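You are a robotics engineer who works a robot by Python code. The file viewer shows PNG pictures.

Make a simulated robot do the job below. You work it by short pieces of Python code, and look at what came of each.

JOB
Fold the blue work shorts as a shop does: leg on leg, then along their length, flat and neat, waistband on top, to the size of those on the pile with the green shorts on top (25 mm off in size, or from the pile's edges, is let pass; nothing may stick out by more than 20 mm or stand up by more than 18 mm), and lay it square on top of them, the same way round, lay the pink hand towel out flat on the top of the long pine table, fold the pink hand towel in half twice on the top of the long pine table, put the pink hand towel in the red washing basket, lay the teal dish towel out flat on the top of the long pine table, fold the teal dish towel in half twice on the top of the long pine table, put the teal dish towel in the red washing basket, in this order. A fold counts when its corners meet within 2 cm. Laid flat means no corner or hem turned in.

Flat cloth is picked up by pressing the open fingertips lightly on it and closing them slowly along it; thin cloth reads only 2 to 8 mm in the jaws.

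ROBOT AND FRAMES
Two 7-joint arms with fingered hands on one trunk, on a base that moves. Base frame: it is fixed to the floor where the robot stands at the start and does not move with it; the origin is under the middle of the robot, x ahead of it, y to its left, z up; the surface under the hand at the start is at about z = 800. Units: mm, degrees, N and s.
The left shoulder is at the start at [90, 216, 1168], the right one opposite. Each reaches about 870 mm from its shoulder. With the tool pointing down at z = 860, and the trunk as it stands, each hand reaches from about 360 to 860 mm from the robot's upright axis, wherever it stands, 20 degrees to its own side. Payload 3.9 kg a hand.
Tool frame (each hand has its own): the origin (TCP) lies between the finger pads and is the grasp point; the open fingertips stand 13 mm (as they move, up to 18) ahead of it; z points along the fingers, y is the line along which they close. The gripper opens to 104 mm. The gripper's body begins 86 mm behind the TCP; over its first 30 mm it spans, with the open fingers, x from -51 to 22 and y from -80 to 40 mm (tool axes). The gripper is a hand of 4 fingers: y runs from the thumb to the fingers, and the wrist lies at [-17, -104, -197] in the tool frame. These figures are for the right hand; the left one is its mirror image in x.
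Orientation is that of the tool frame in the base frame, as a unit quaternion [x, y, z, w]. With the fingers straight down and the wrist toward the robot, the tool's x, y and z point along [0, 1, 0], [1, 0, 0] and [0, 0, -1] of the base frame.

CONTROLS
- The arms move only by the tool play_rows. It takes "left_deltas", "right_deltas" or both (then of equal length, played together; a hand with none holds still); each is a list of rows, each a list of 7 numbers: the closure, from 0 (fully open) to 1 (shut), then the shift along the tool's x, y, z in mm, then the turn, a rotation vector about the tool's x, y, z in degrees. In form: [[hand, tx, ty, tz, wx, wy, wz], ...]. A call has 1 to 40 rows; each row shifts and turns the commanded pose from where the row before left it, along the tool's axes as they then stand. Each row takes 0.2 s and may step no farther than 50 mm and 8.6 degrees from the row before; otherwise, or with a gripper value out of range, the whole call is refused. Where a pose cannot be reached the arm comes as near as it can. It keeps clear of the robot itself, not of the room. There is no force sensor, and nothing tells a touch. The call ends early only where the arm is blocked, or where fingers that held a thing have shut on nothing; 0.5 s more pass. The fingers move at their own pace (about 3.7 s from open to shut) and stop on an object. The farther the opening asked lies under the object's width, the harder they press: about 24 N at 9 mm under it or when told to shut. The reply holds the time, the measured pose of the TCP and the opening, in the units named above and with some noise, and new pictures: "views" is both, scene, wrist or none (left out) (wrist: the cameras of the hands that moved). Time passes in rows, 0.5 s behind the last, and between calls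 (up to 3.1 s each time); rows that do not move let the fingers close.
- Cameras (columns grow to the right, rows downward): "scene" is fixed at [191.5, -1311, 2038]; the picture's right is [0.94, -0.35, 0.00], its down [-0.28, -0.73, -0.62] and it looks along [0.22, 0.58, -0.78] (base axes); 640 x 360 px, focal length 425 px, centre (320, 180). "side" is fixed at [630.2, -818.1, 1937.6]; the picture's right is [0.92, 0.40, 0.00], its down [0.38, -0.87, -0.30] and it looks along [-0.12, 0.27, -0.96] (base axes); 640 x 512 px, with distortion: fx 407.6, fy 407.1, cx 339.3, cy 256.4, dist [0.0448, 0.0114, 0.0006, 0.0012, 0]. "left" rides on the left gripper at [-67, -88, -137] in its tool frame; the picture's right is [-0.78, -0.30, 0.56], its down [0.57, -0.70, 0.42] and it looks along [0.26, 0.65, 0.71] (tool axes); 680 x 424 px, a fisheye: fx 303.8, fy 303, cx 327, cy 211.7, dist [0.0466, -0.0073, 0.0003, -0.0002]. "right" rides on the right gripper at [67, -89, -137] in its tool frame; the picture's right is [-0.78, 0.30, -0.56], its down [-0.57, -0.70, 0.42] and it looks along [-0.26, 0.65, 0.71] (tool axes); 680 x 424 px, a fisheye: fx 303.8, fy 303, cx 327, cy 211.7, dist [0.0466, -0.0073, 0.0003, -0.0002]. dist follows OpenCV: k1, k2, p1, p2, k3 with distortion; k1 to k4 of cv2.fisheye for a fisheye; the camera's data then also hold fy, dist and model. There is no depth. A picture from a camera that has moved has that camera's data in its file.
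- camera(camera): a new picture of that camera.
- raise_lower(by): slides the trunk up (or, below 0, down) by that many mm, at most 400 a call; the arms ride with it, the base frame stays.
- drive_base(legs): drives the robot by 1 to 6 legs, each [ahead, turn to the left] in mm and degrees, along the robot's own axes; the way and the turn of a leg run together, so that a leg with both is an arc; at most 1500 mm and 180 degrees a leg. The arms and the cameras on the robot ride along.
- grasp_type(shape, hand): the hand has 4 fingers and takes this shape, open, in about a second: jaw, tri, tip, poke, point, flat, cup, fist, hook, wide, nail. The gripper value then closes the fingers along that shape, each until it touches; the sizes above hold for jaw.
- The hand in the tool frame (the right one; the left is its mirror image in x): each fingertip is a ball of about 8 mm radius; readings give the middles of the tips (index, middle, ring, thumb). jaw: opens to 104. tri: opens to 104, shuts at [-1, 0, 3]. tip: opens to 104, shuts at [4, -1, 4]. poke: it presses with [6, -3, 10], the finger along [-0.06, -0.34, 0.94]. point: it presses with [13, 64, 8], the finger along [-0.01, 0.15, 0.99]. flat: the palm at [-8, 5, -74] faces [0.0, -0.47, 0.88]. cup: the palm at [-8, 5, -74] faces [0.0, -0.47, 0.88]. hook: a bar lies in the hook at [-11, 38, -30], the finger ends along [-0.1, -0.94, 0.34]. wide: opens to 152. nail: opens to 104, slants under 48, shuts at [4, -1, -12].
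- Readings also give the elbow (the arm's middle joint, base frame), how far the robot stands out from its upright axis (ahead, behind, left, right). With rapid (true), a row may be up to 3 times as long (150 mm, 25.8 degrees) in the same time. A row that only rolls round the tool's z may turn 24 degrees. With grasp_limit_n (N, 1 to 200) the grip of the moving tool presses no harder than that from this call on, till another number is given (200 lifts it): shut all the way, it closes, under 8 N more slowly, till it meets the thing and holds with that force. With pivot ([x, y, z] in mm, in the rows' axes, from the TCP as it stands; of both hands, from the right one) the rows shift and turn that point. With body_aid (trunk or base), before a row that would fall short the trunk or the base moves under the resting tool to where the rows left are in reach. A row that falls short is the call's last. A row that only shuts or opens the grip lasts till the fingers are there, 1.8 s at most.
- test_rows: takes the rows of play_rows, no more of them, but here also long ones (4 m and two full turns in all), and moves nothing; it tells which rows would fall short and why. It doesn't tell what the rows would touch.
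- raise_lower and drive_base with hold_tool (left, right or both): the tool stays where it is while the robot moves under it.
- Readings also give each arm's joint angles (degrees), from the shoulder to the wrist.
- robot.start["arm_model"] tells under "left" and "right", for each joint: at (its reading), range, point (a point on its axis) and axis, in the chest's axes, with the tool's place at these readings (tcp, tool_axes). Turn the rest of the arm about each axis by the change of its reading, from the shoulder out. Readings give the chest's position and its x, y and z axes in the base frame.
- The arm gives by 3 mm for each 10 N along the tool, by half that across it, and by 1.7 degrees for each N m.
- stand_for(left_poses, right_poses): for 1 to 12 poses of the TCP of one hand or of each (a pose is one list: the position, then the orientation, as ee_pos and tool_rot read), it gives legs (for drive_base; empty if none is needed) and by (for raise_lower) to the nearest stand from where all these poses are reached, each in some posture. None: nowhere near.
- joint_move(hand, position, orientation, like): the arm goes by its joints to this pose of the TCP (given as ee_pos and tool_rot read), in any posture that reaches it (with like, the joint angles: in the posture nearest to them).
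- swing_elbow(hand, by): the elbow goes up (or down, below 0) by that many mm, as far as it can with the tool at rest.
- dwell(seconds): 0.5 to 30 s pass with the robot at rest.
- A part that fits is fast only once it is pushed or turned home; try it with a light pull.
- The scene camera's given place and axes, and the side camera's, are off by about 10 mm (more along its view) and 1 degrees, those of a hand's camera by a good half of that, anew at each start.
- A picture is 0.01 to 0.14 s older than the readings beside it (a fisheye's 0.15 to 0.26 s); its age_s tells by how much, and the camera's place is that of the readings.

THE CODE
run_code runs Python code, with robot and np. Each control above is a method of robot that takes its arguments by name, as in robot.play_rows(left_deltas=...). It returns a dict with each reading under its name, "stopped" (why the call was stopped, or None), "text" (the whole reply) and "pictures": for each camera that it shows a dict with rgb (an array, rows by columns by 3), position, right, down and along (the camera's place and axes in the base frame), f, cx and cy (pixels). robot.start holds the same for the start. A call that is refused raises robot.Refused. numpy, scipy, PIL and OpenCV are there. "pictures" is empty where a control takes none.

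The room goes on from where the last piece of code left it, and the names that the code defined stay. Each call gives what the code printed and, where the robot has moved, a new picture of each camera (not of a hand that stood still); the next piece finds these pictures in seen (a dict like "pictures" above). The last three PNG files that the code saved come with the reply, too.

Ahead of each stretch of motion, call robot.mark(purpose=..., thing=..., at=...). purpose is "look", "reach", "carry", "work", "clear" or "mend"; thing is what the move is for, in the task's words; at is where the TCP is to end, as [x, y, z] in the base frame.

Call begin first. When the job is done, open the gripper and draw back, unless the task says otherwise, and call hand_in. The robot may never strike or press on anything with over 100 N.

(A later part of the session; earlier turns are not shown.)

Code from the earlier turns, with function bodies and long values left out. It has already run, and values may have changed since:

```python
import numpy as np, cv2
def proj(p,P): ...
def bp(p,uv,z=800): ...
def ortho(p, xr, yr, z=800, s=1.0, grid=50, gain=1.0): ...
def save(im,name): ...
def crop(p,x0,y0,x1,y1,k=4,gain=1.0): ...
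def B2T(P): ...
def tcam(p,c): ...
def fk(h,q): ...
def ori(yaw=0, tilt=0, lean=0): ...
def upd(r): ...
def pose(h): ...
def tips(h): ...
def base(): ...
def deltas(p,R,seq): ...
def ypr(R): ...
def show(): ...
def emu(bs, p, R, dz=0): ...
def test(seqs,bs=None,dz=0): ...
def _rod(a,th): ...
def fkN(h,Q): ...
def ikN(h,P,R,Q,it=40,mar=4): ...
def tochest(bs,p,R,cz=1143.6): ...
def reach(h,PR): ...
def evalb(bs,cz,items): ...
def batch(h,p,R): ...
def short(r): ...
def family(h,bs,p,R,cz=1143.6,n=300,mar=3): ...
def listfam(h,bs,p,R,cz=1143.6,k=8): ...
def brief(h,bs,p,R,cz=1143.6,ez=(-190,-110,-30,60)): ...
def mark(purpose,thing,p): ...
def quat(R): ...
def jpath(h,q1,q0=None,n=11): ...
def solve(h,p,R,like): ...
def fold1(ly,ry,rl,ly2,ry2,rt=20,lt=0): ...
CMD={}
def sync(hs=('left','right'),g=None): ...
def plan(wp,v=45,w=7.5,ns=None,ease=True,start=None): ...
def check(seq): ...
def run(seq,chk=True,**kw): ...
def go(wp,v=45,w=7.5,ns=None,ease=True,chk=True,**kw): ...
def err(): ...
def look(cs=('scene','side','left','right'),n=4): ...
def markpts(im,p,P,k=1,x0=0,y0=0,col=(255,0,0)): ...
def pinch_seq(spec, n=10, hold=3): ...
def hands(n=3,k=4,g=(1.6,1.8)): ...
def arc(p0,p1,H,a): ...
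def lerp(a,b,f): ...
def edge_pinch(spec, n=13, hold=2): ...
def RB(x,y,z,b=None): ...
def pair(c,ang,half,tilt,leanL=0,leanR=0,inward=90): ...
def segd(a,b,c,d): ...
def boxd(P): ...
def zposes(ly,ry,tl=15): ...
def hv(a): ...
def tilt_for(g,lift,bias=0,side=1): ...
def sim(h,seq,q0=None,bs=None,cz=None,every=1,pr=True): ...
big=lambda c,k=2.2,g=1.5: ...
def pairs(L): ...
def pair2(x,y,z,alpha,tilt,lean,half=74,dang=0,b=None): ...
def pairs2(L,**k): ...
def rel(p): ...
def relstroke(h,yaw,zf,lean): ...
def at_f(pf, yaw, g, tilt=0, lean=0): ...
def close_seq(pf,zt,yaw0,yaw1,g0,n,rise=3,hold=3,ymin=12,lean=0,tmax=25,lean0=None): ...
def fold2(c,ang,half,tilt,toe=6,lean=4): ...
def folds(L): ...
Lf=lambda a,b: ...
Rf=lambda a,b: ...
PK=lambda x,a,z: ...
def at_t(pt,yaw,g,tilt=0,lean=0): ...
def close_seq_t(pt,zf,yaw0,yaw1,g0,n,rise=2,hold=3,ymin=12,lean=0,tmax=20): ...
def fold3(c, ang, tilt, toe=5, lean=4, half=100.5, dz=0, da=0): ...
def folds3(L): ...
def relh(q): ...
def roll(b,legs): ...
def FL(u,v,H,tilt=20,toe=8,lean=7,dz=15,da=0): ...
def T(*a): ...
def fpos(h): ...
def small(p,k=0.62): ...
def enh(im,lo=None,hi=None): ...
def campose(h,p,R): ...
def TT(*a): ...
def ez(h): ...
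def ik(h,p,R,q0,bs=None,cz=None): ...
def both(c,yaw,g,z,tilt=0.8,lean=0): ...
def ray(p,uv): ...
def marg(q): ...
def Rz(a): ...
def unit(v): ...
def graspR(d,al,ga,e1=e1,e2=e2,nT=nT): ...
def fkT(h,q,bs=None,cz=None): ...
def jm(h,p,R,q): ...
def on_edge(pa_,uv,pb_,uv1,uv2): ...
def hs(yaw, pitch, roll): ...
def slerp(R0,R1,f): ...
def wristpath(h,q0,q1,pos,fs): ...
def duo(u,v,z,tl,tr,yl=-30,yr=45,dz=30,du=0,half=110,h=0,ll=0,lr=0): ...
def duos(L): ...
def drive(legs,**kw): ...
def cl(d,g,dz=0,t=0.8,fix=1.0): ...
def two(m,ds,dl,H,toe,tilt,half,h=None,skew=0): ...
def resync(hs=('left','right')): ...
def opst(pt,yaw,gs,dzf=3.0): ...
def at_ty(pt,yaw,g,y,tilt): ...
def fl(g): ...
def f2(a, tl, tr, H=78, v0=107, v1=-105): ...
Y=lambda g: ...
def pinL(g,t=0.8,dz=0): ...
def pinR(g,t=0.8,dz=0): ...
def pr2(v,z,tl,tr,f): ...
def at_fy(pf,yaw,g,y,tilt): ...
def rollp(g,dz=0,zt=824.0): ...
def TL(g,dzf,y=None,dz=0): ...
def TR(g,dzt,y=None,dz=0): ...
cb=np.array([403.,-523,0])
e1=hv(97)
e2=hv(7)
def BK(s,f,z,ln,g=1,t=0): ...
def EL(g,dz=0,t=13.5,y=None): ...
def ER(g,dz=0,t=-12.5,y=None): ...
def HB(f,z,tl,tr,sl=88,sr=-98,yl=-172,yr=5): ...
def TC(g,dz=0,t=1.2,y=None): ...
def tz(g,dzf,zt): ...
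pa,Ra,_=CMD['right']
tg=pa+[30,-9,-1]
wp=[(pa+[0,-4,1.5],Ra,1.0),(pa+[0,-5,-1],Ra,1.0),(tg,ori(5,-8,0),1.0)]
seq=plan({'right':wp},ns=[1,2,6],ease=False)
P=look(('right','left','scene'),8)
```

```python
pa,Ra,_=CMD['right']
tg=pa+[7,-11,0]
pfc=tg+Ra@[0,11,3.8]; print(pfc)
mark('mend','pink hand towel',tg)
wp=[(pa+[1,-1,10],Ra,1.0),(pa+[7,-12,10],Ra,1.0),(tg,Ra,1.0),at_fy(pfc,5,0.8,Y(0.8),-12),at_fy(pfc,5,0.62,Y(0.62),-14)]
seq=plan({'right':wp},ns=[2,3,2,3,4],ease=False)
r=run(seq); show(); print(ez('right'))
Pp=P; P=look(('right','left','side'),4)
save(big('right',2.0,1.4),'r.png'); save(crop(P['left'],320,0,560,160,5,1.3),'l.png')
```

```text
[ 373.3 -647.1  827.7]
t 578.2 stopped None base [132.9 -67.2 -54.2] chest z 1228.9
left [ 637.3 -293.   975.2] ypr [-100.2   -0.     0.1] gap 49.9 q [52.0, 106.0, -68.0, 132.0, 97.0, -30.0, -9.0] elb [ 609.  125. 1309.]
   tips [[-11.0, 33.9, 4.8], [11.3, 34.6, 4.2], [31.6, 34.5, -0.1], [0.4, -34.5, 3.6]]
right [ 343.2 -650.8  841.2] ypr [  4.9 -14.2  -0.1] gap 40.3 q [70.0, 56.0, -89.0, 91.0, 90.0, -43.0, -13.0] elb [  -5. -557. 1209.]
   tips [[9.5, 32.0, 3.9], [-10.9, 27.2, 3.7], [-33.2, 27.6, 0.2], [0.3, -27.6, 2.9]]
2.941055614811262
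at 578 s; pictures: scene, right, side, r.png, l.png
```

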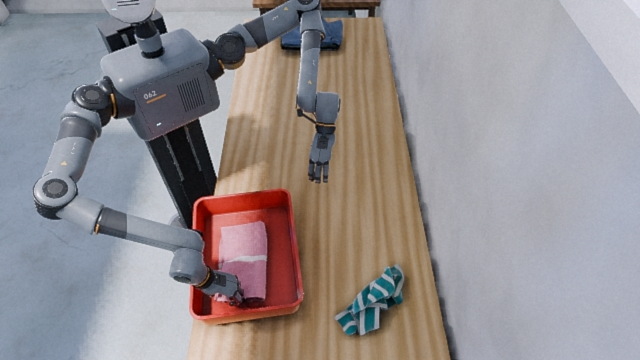

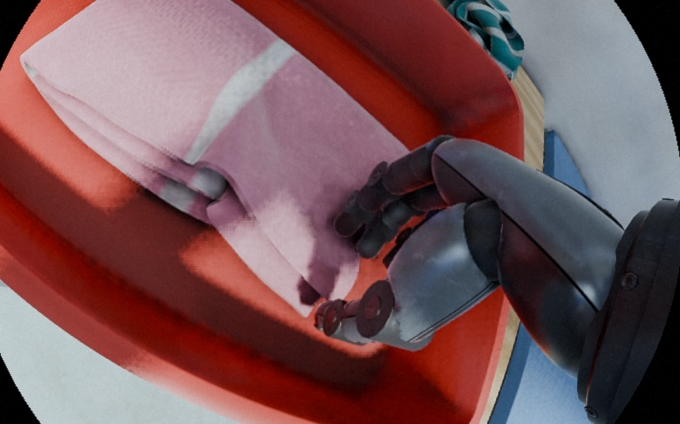

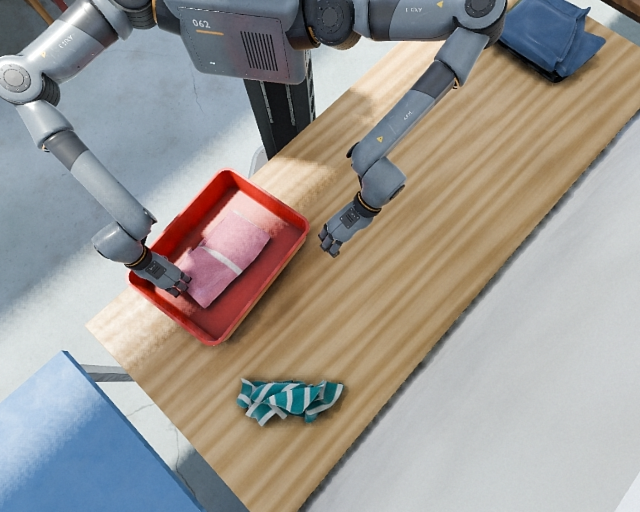

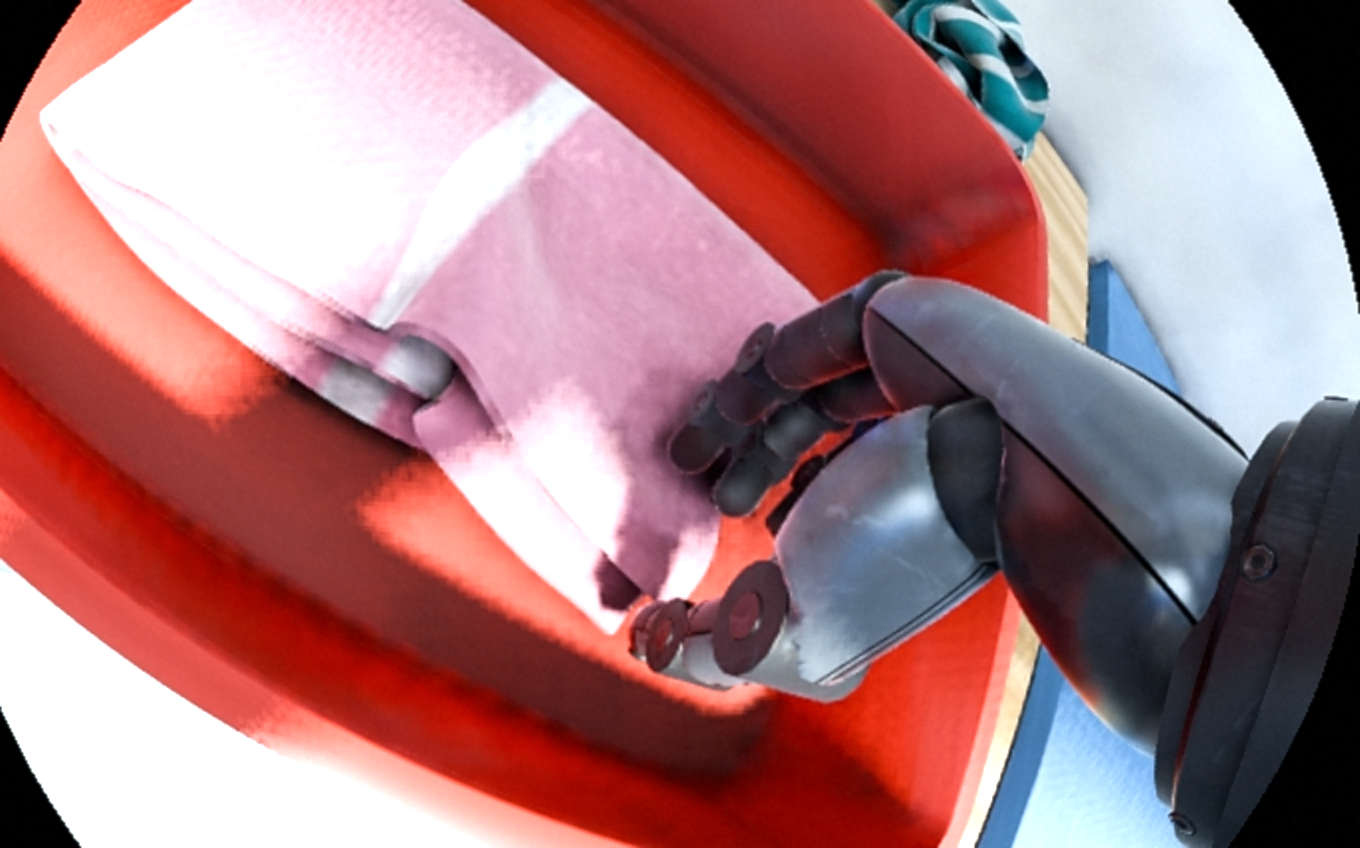

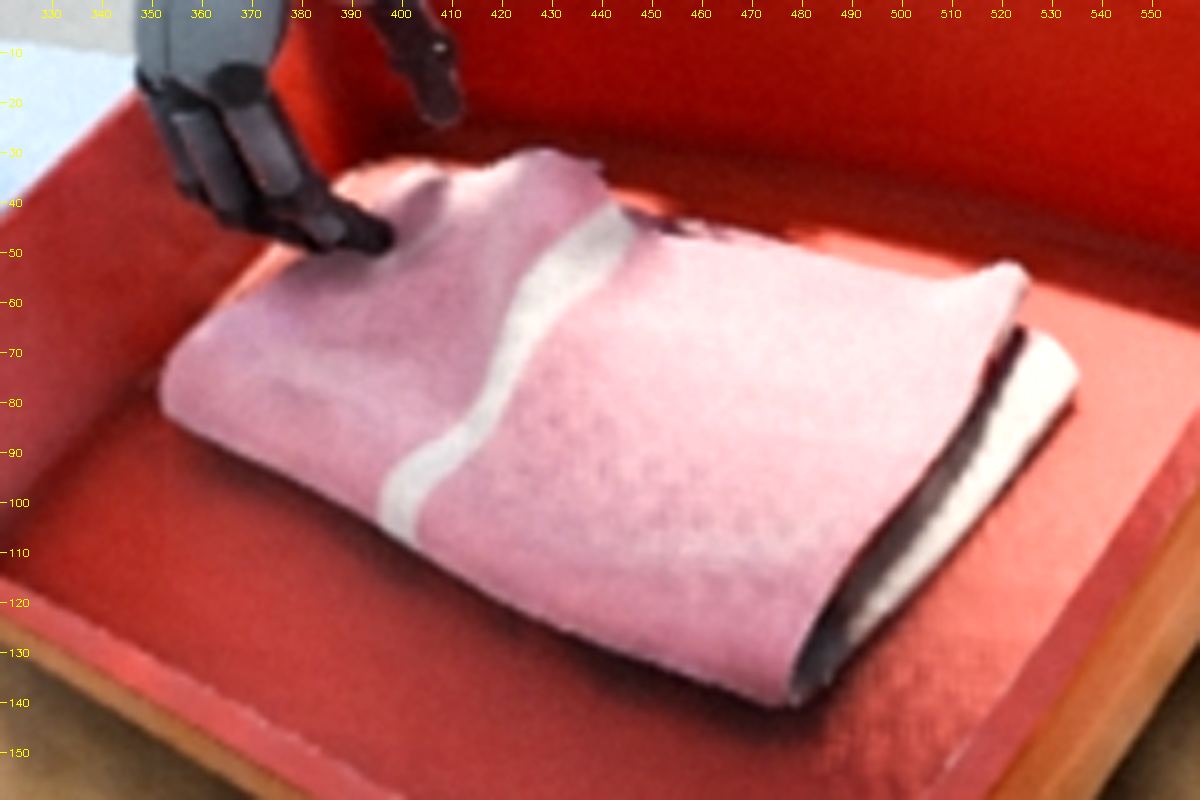

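```python
pa,Ra,_=CMD['right']
tg=np.array([400,-610,915.])
mark('clear','pink hand towel',tg)
wp=[(pa+[2,0,25],Ra,0.62),(tg,ori(6,-4,0),0.7)]
seq=plan({'right':wp},ns=[2,4],ease=False)
r=run(seq); show()
Pp=P; P=look(('right','left','side','scene'),6)
save(big('right',2.0,1.2),'r.png'); save(crop(P['left'],320,0,560,160,5,1.1),'l.png')
save(ortho(P['side'],(200,650),(-800,-280),z=820,s=2.0,grid=50,gain=1.0),'o.png')
```

```text
t 580.2 stopped None base [132.9 -67.2 -54.2] chest z 1227.3
left [ 637.7 -293.1  975.1] ypr [-100.2   -0.     0.1] gap 49.9 q [52.0, 106.0, -68.0, 132.0, 98.0, -30.0, -9.0] elb [ 609.  126. 1309.]
   tips [[-11.0, 33.9, 4.8], [11.3, 34.6, 4.2], [31.6, 34.5, -0.1], [0.4, -34.5, 3.6]]
right [ 397.3 -611.9  917.8] ypr [ 5.8 -3.9  0.2] gap 31.6 q [74.0, 60.0, -85.0, 101.0, 90.0, -39.0, -6.0] elb [ -16. -557. 1234.]
   tips [[8.5, 22.6, 3.8], [-11.1, 24.7, 4.3], [-32.8, 22.8, -0.3], [-0.1, -23.6, 3.8]]
at 580 s; pictures: scene, right, side, r.png, l.png, o.png
```

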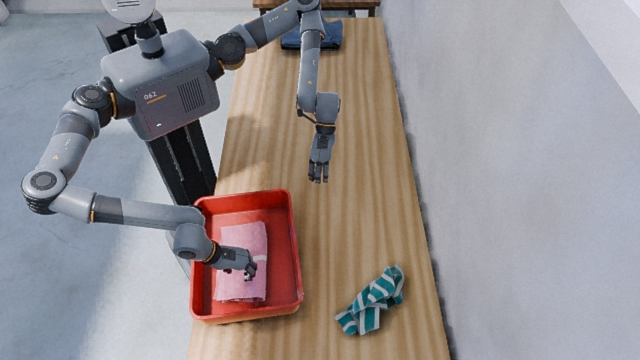

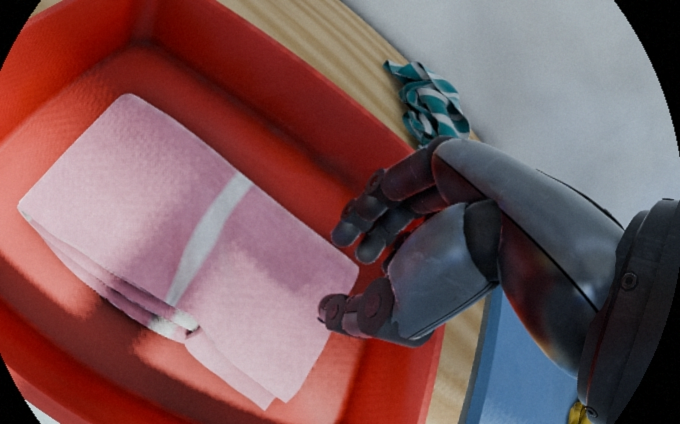

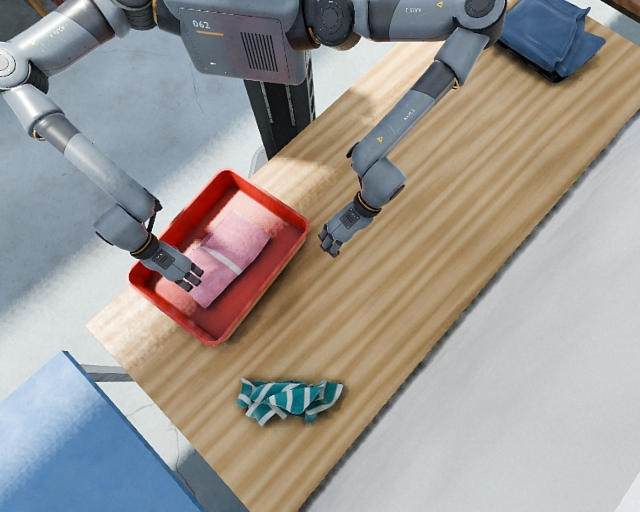

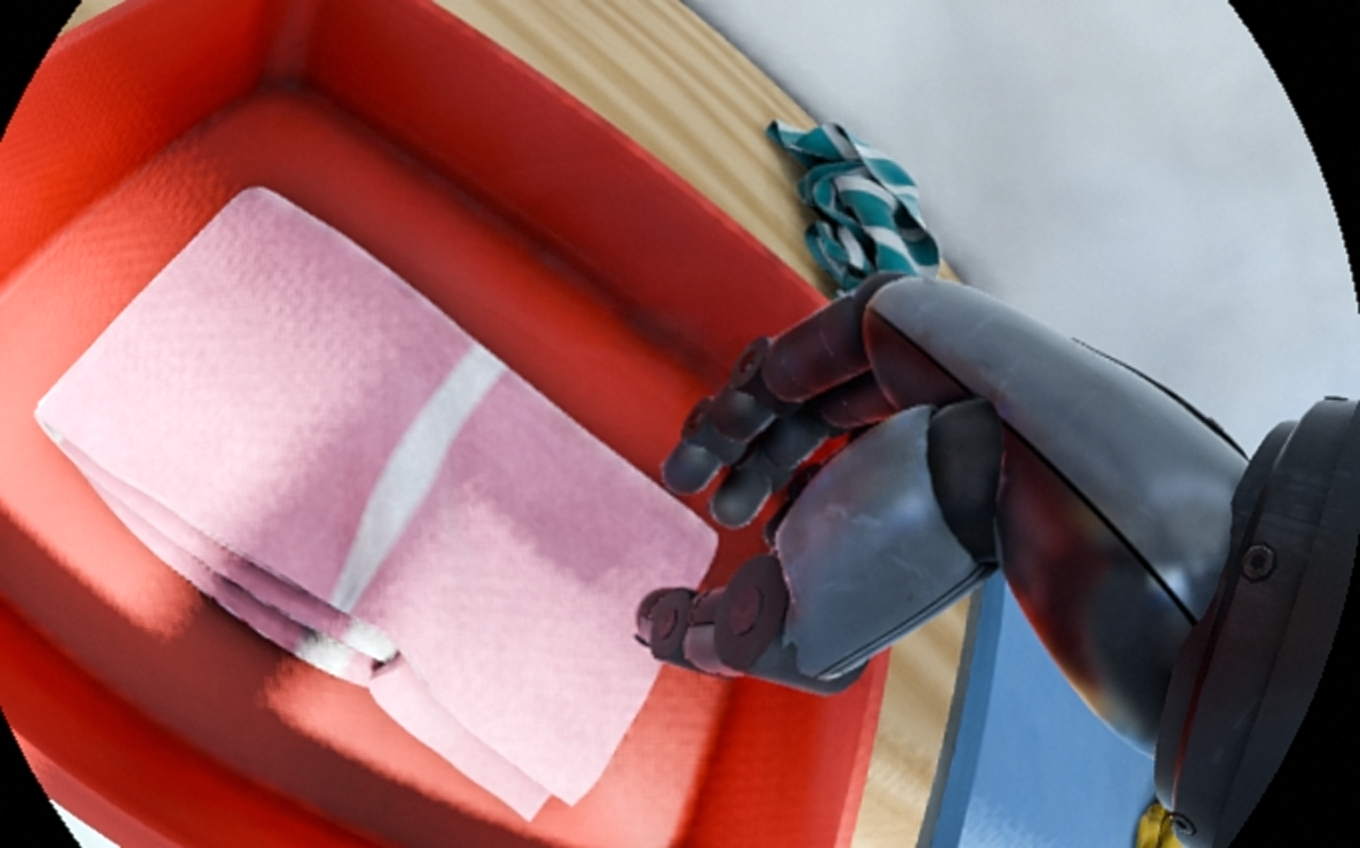

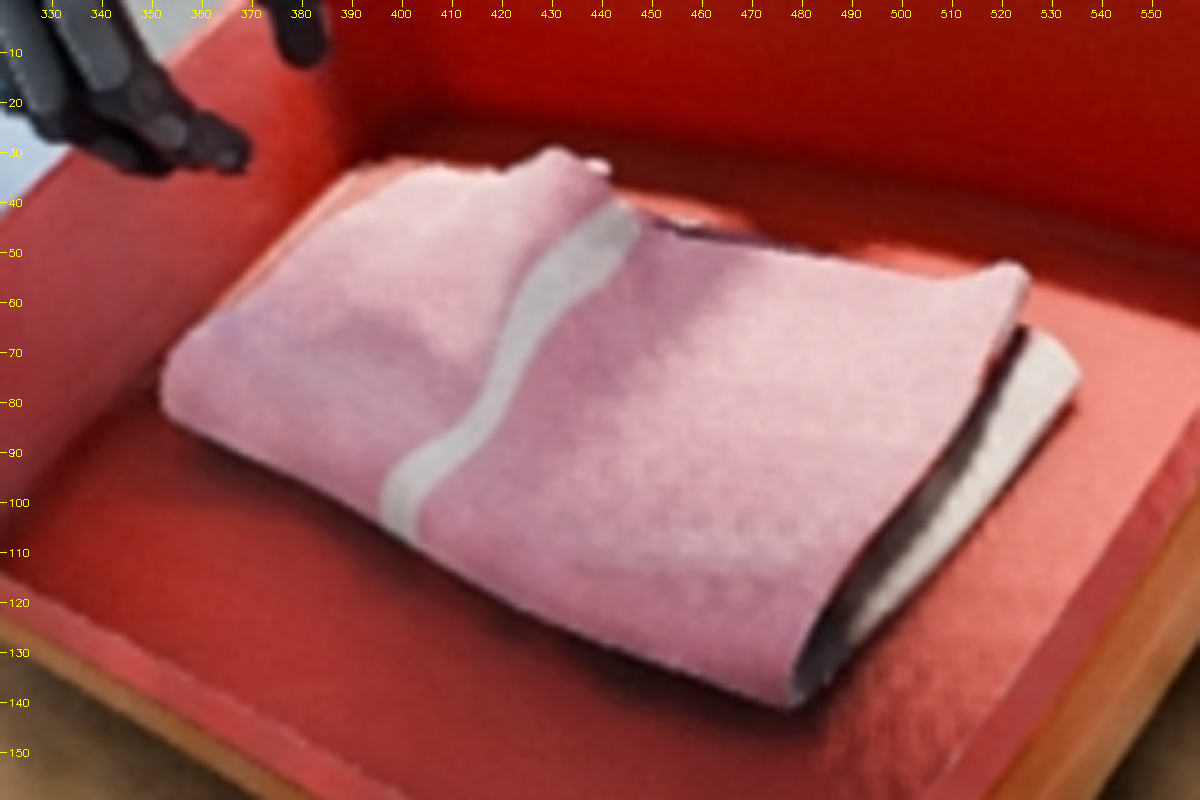

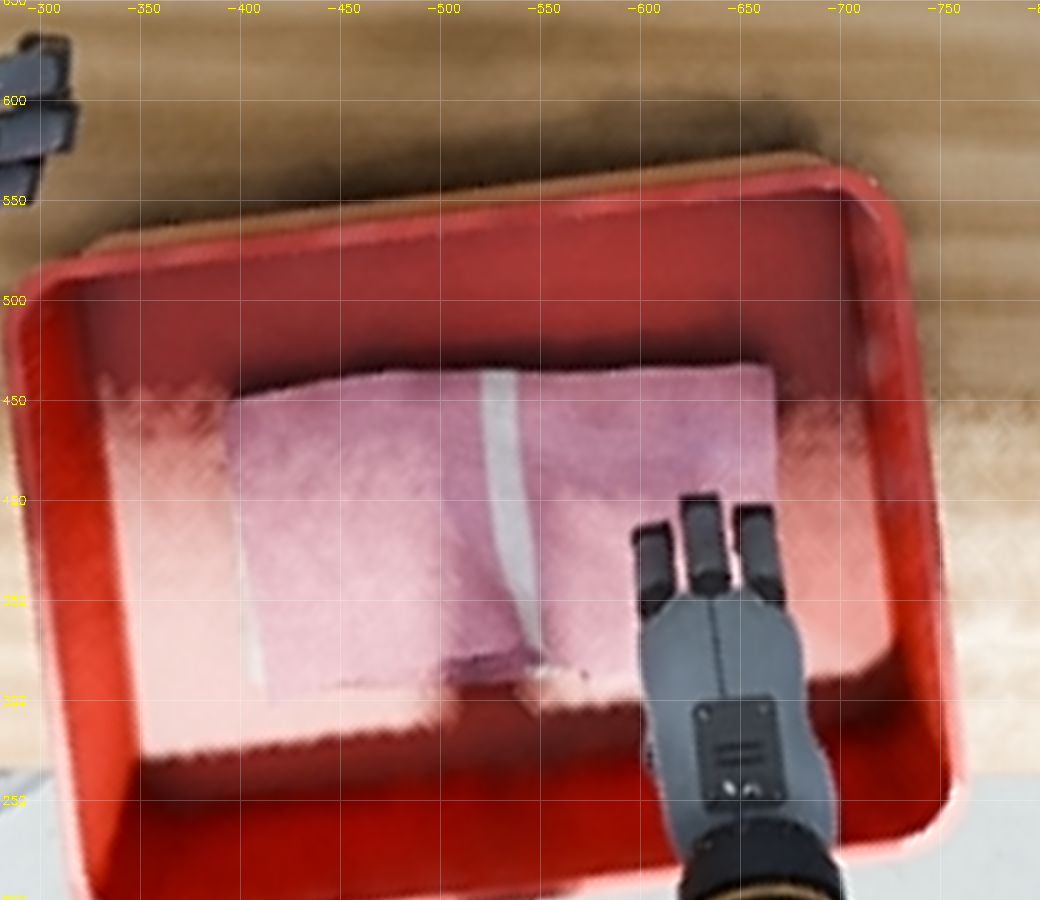

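```python
print('L3',bp(P['right'],(265,410),817).round(1),'L4',bp(P['right'],(285.5,402.5),821).round(1))
save(ortho(P['side'],(180,650),(-800,-280),z=890,s=2.0,grid=50,gain=1.0),'o.png')
Q=lambda f,s,z: cb+e1*s+e2*f+[0,0,z]
pa,Ra,_=CMD['right']
a=at_f(Q(95,125,925),7,0.35,8); b=at_f(Q(130,130,872),7,0.35,10); c=at_f(Q(145,130,872)+[57,-14,0],1,0.35,10)
print(a[0].round(),b[0].round(),c[0].round())
seq=plan({'right':[a,b,c]},ns=[7,4,10],ease=False)
o=sim('right',seq['right'],every=3)
print(check(seq))
```

```text
L3 [[ 310.8 -649.9  817. ]] L4 [[ 324.1 -660.6  821. ]]
[ 440. -393.  923.] [ 474. -383.  868.] [ 546. -391.  868.]
0 [ 404. -562.  918.] e 0.0 [74, 62, -88, 110, 79, -35, 7] el [ -21. -557. 1236.] wr [ 310. -589. 1118.] box 399.0
3 [ 420. -446.  922.] e 0.0 [67, 59, -87, 125, 48, -36, 36] el [ -21. -555. 1205.] wr [ 309. -476. 1113.] box 304.0
6 [ 440. -393.  923.] e 0.0 [61, 54, -85, 127, 33, -39, 45] el [ -10. -548. 1166.] wr [ 312. -425. 1103.] box 265.0
9 [ 466. -384.  877.] e 0.0 [55, 46, -86, 118, 25, -36, 46] el [  12. -535. 1125.] wr [ 333. -417. 1053.] box 271.0
12 [ 490. -383.  868.] e 0.0 [55, 41, -86, 112, 24, -36, 47] el [  32. -528. 1113.] wr [ 355. -414. 1044.] box 281.0
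15 [ 512. -384.  868.] e 0.0 [56, 37, -85, 108, 24, -38, 48] el [  52. -523. 1108.] wr [ 377. -411. 1044.] box 291.0
18 [ 533. -387.  868.] e 0.0 [57, 33, -84, 104, 25, -38, 49] el [  70. -517. 1105.] wr [ 397. -409. 1044.] box 302.0
20 [ 546. -391.  868.] e 0.0 [58, 31, -84, 101, 25, -39, 49] el [  80. -514. 1104.] wr [ 409. -410. 1044.] box 310.0
None
at 580 s; pictures: scene, side, o.png
```

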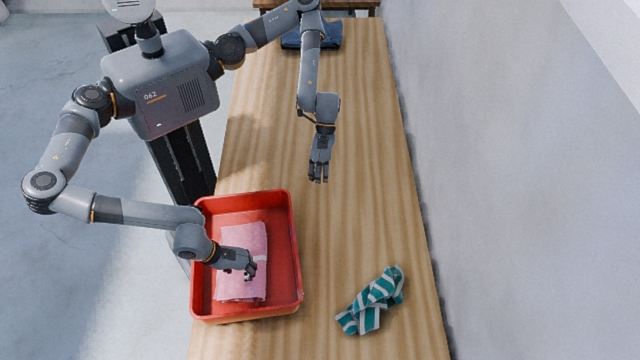

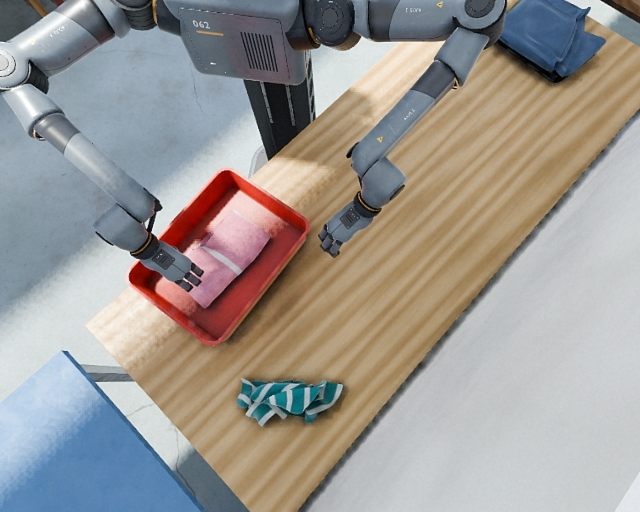

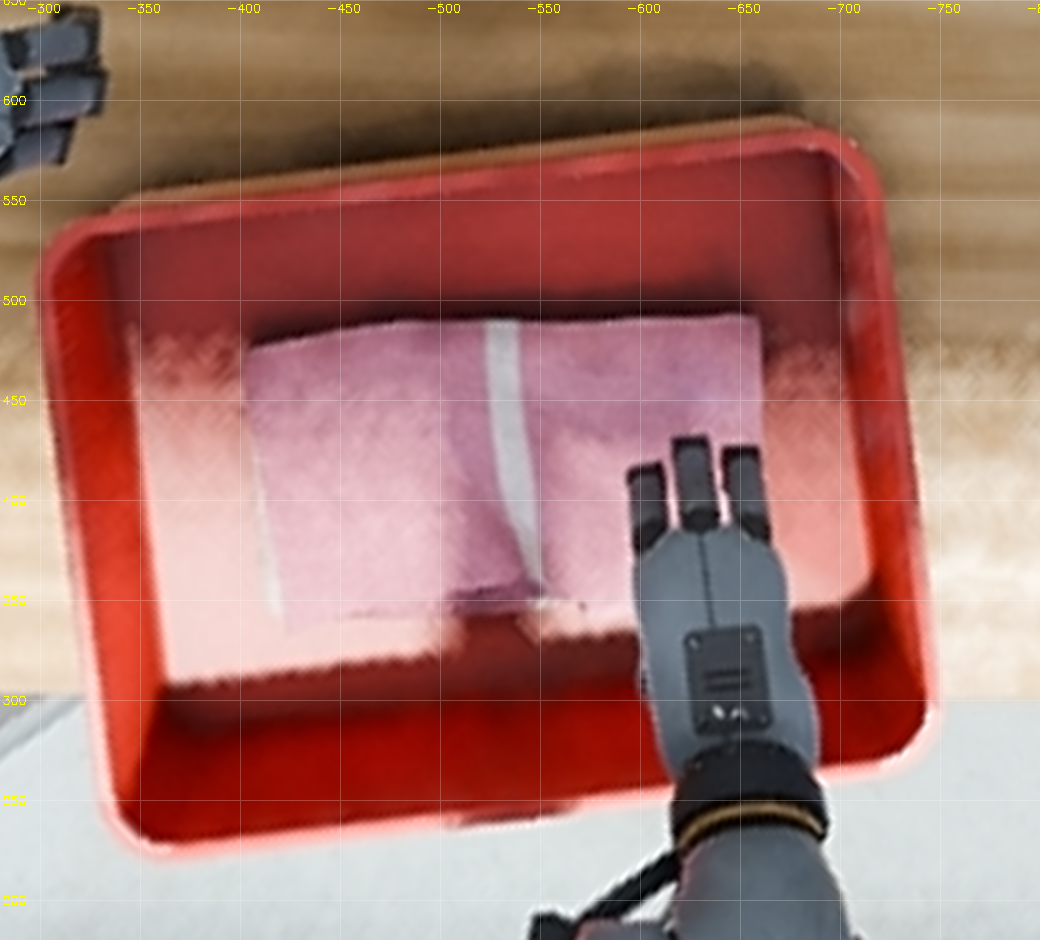

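```python
mark('mend','red washing basket',c[0])
seq=plan({'right':[a,b,c]},ns=[7,4,12],ease=False)
r=run(seq); show(); print(err())
P=look(('right','left','side','scene'),6)
save(ortho(P['side'],(180,650),(-800,-280),z=890,s=2.0,grid=50,gain=1.0),'o.png')
save(big('right',2.0,1.2),'r.png')
```

```text
t 585.2 stopped None base [132.9 -67.2 -54.2] chest z 1228.4
left [ 638.  -292.6  974.9] ypr [-100.    -0.     0.1] gap 49.9 q [52.0, 106.0, -68.0, 132.0, 98.0, -30.0, -9.0] elb [ 609.  125. 1309.]
   tips [[-11.0, 33.9, 4.8], [11.3, 34.6, 4.2], [31.6, 34.5, -0.1], [0.4, -34.5, 3.6]]
right [ 542.8 -392.2  871. ] ypr [1.3 9.8 0.3] gap 68.1 q [57.0, 31.0, -83.0, 102.0, 27.0, -40.0, 47.0] elb [  76. -513. 1101.]
   tips [[11.3, 40.3, 4.6], [-11.2, 42.0, 3.6], [-33.4, 42.8, -0.2], [0.5, -42.6, 2.8]]
left cmd [ 640. -290.  975.] g 0.50 err [-2.  -2.6 -0.1] rot [0.  0.1 0. ] gap 49.9 
    tipsT [[621.2, -324.1, 970.1], [643.1, -328.7, 970.7], [663.1, -332.1, 975.0], [644.4, -258.7, 971.3]] 
    tool [[-11.0, 33.9, 4.8], [11.3, 34.6, 4.2], [31.6, 34.5, -0.1], [0.4, -34.5, 3.6]]
right cmd [ 545.9 -391.   868.4] g 0.35 err [-3.2 -1.2  2.6] rot [ 0.2  0.3 -0.3] gap 68.1 
    tipsT [[583.0, -380.0, 873.4], [585.0, -402.5, 874.6], [585.6, -424.7, 878.3], [501.3, -392.6, 861.0]] 
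    tool [[11.3, 40.3, 4.6], [-11.2, 42.0, 3.6], [-33.4, 42.8, -0.2], [0.5, -42.6, 2.8]]
None
at 585 s; pictures: scene, right, side, o.png, r.png
```

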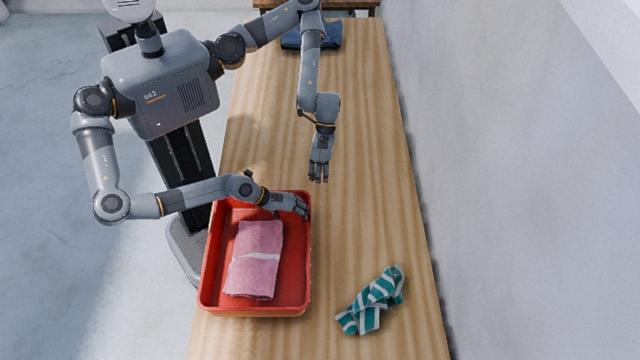

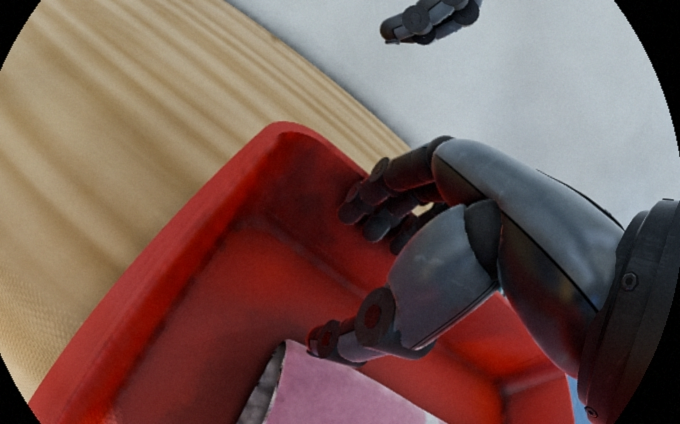

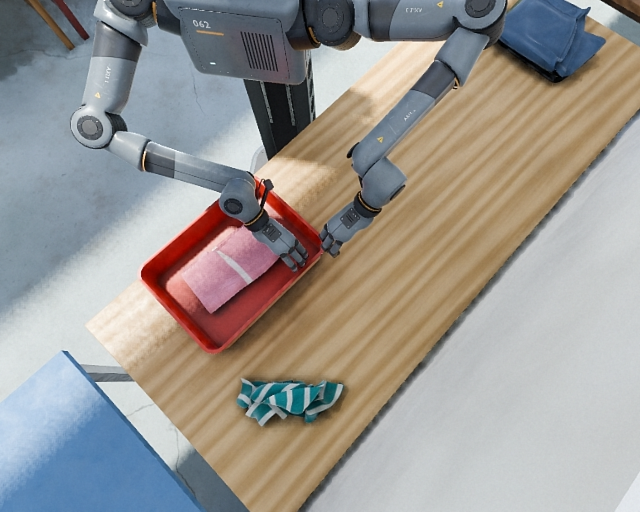

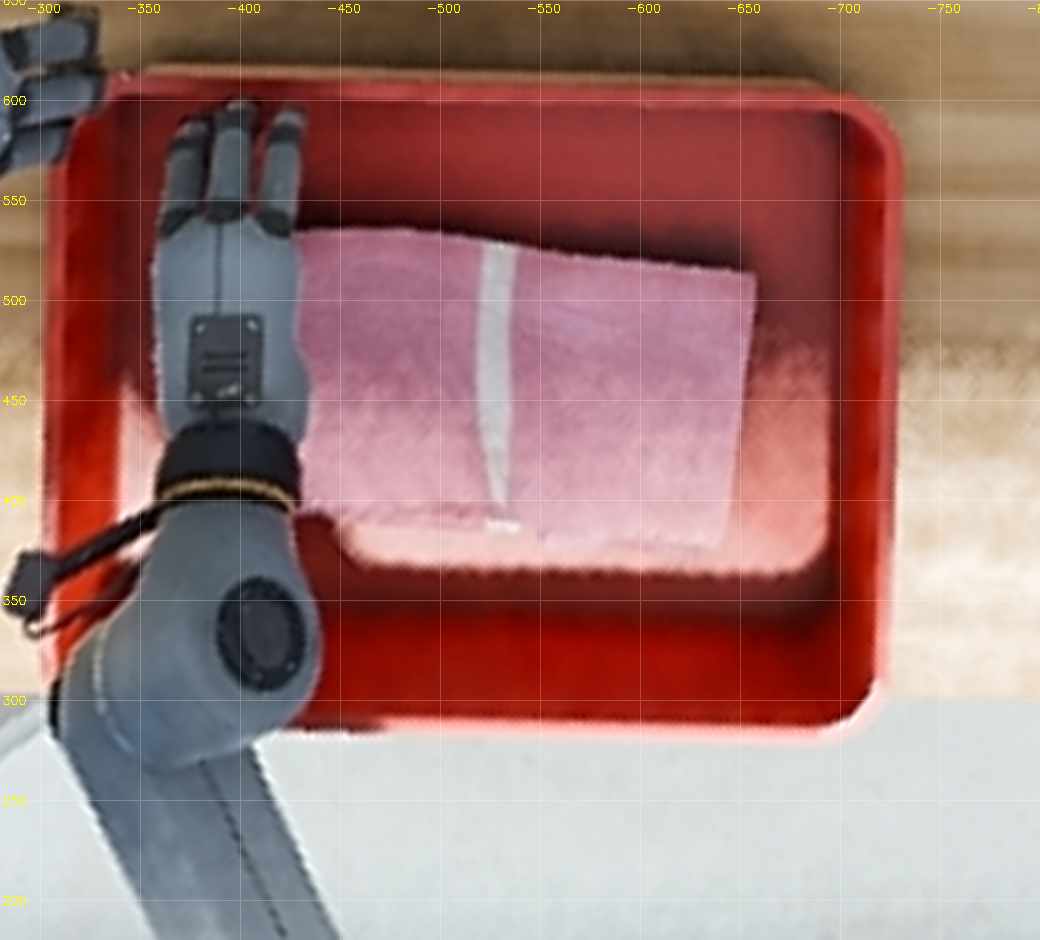

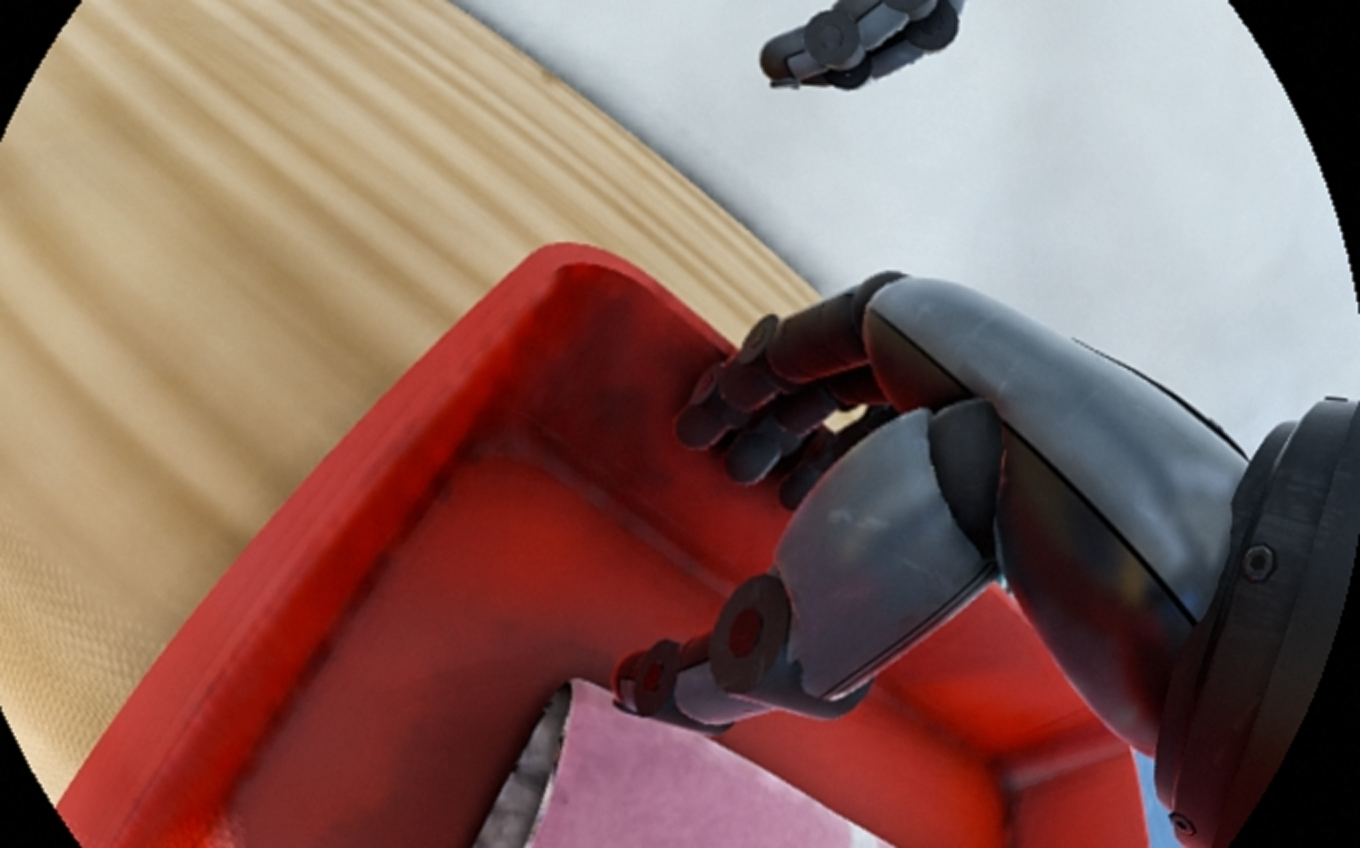

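```python
pa,Ra,_=CMD['right']
tg=np.array([610,-520,985.])
mark('clear','red washing basket',tg)
wp=[(pa+[-14,-3,12],Ra,0.35),(pa+[-14,-25,65],ori(-5,10,0),0.4),(tg,ori(-42,12,0),0.5)]
seq=plan({'right':wp},ns=[2,3,7],ease=False)
o=sim('right',seq['right'],every=3); print(check(seq))
r=run(seq); show()
P=look(('right','left','side','scene'),8)
save(big('right',2.0,1.3),'r.png')
save(ortho(P['side'],(620,980),(-850,-490),z=815,s=3.0,grid=50,gain=1.3),'o.png')
save(ortho(P['right'],(620,980),(-850,-490),z=815,s=3.0,grid=50,gain=1.5),'o2.png')
```

```text
0 [ 536. -392.  873.] e 0.0 [56, 33, -82, 104, 25, -40, 48] el [  70. -515. 1100.] wr [ 400. -411. 1048.] box 305.0
3 [ 532. -407.  917.] e 0.0 [58, 36, -79, 109, 28, -46, 51] el [  63. -526. 1120.] wr [ 394. -416. 1092.] box 306.0
6 [ 540. -438.  955.] e 0.0 [59, 35, -75, 110, 25, -56, 60] el [  70. -527. 1125.] wr [ 402. -417. 1129.] box 311.0
9 [ 575. -483.  979.] e 0.0 [63, 28, -72, 100, 23, -66, 69] el [ 109. -516. 1130.] wr [ 446. -423. 1151.] box 342.0
11 [ 610. -520.  985.] e 0.0 [67, 21, -71, 86, 23, -69, 74] el [ 149. -499. 1137.] wr [ 492. -437. 1155.] box 380.0
None
t 588.2 stopped None base [132.9 -67.2 -54.2] chest z 1229.3
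left [ 637.7 -292.6  975.3] ypr [-100.    -0.     0.1] gap 49.9 q [52.0, 106.0, -68.0, 132.0, 98.0, -30.0, -9.0] elb [ 609.  125. 1310.]
   tips [[-11.0, 33.9, 4.8], [11.3, 34.6, 4.2], [31.6, 34.5, -0.1], [0.4, -34.5, 3.6]]
right [ 606.5 -521.3  987.5] ypr [-41.8  12.   -0.2] gap 52.2 q [67.0, 21.0, -71.0, 86.0, 23.0, -69.0, 74.0] elb [ 146. -500. 1138.]
   tips [[9.8, 32.9, 3.5], [-10.6, 34.0, 3.3], [-31.8, 33.7, -0.6], [-0.3, -35.2, 2.5]]
at 588 s; pictures: scene, right, side, r.png, o.png, o2.png
```

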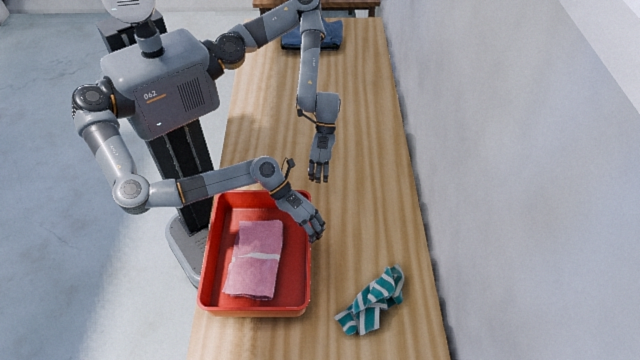

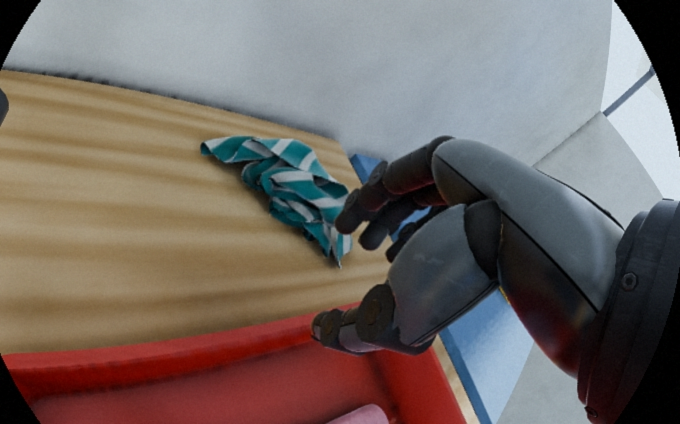

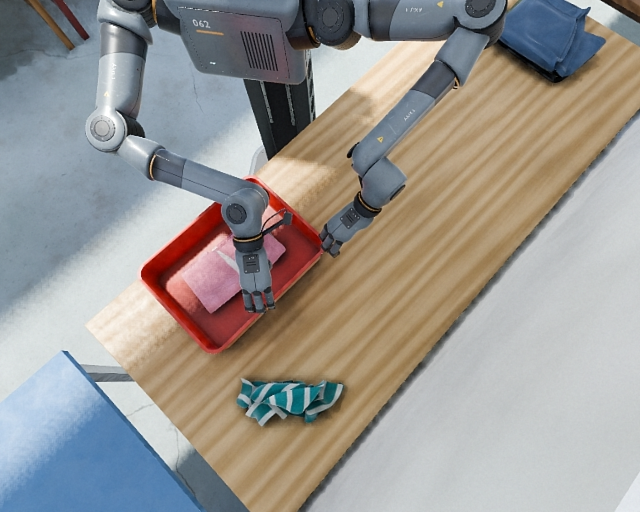

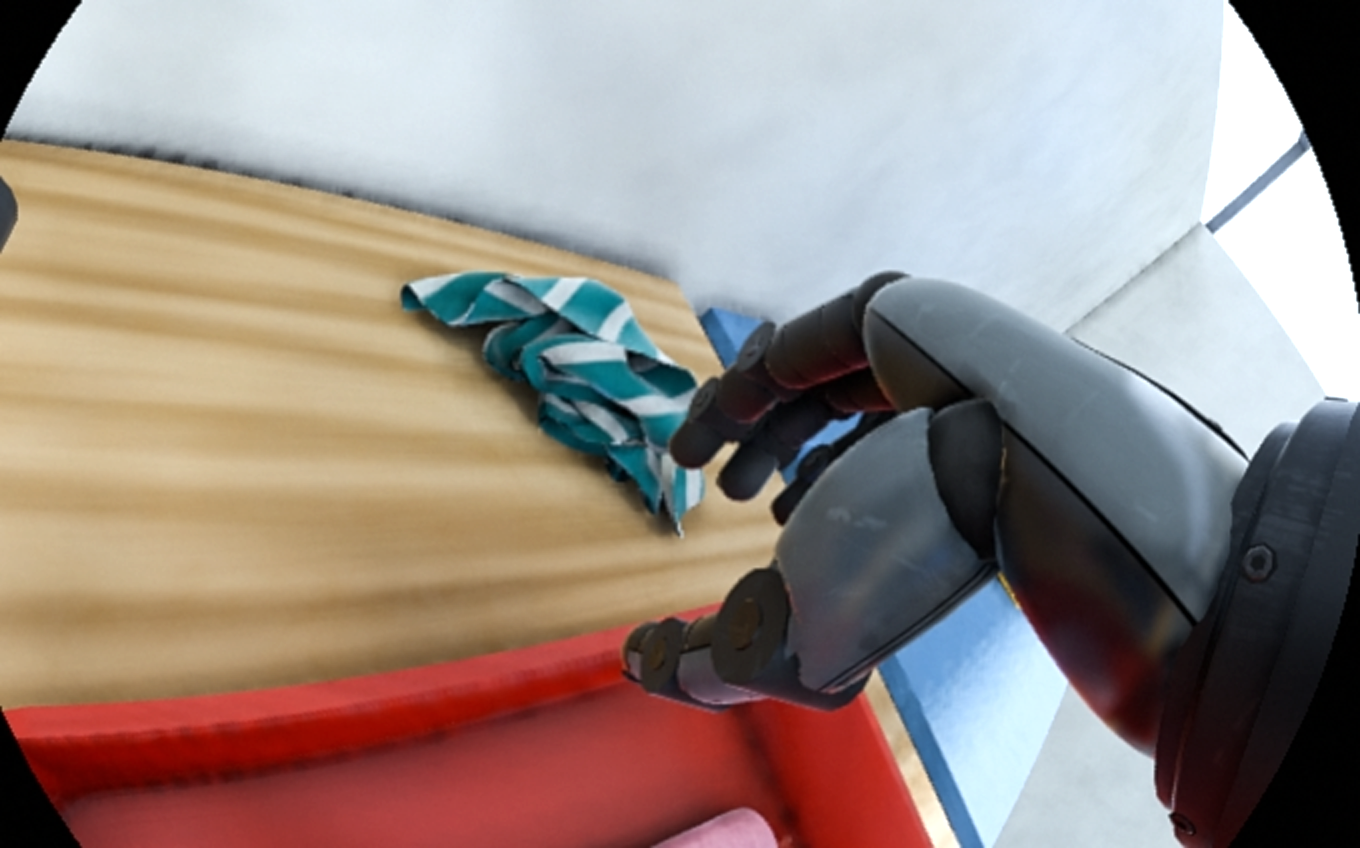

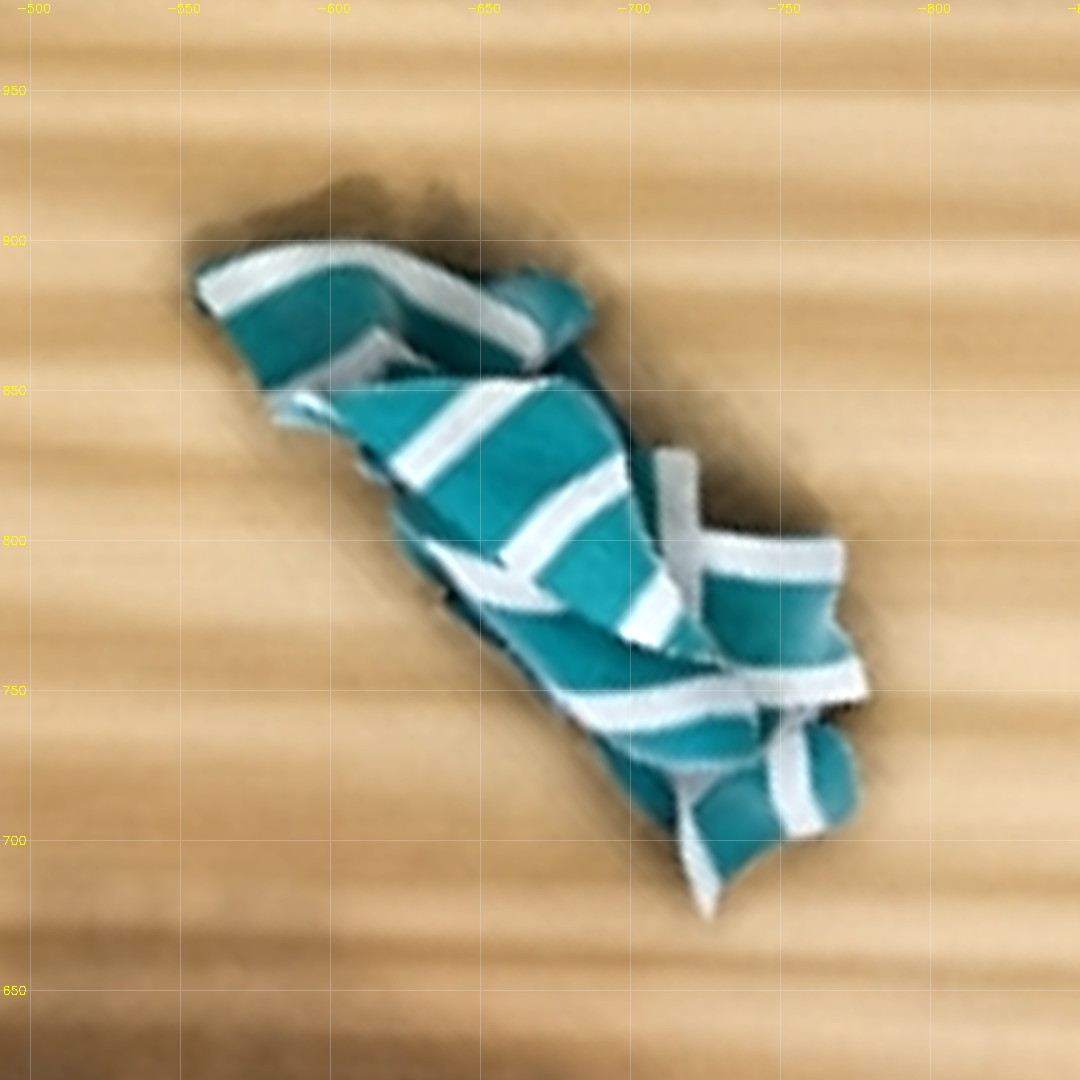

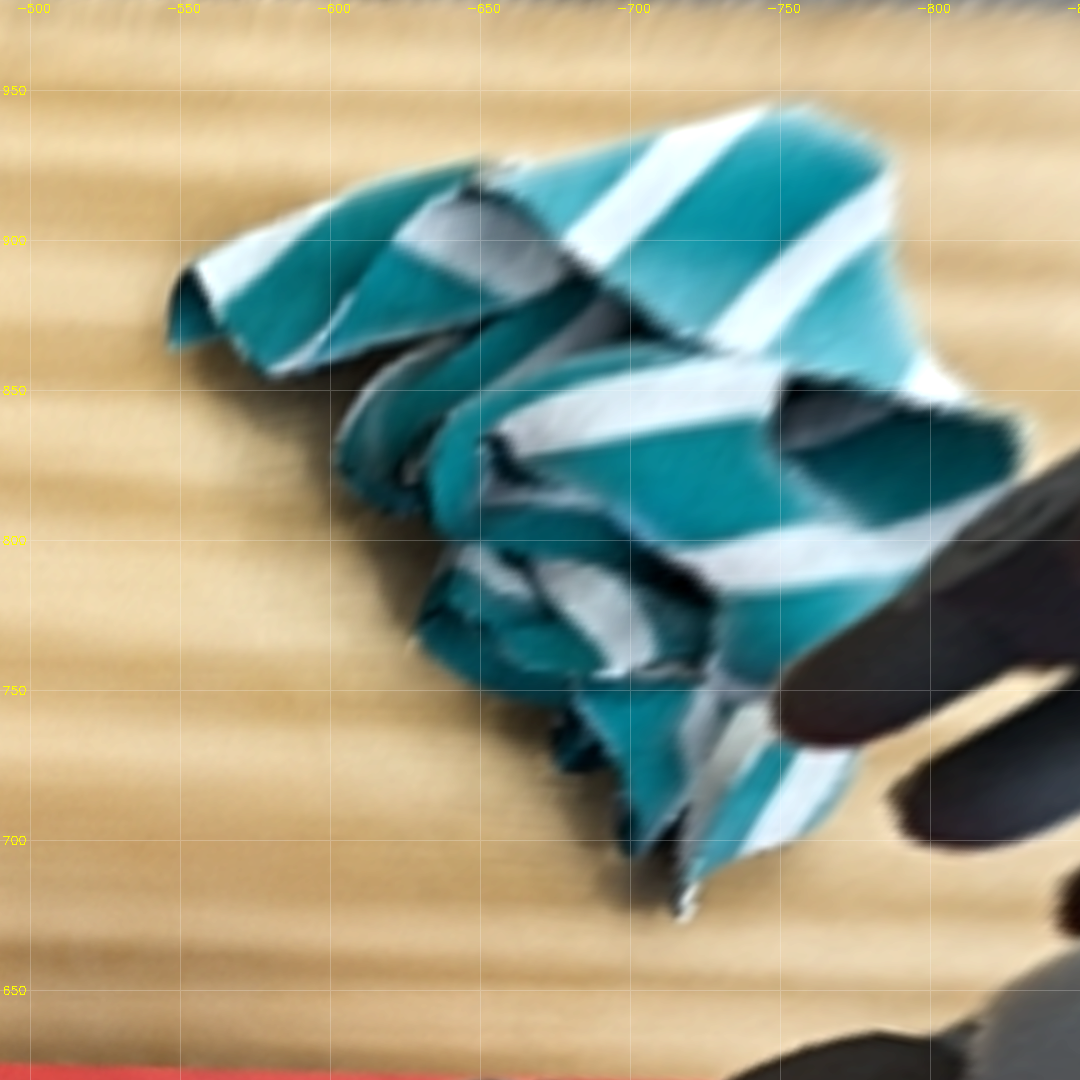

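```python
P=look(('right','side','scene'),16)
save(crop(P['right'],190,120,370,280,7,1.6),'r.png')
save(crop(P['side'],228,365,352,435,10,1.4),'s.png')
save(crop(P['scene'],325,255,415,345,12,1.4),'c.png')
```

```text
at 588 s; pictures: r.png, s.png, c.png
```

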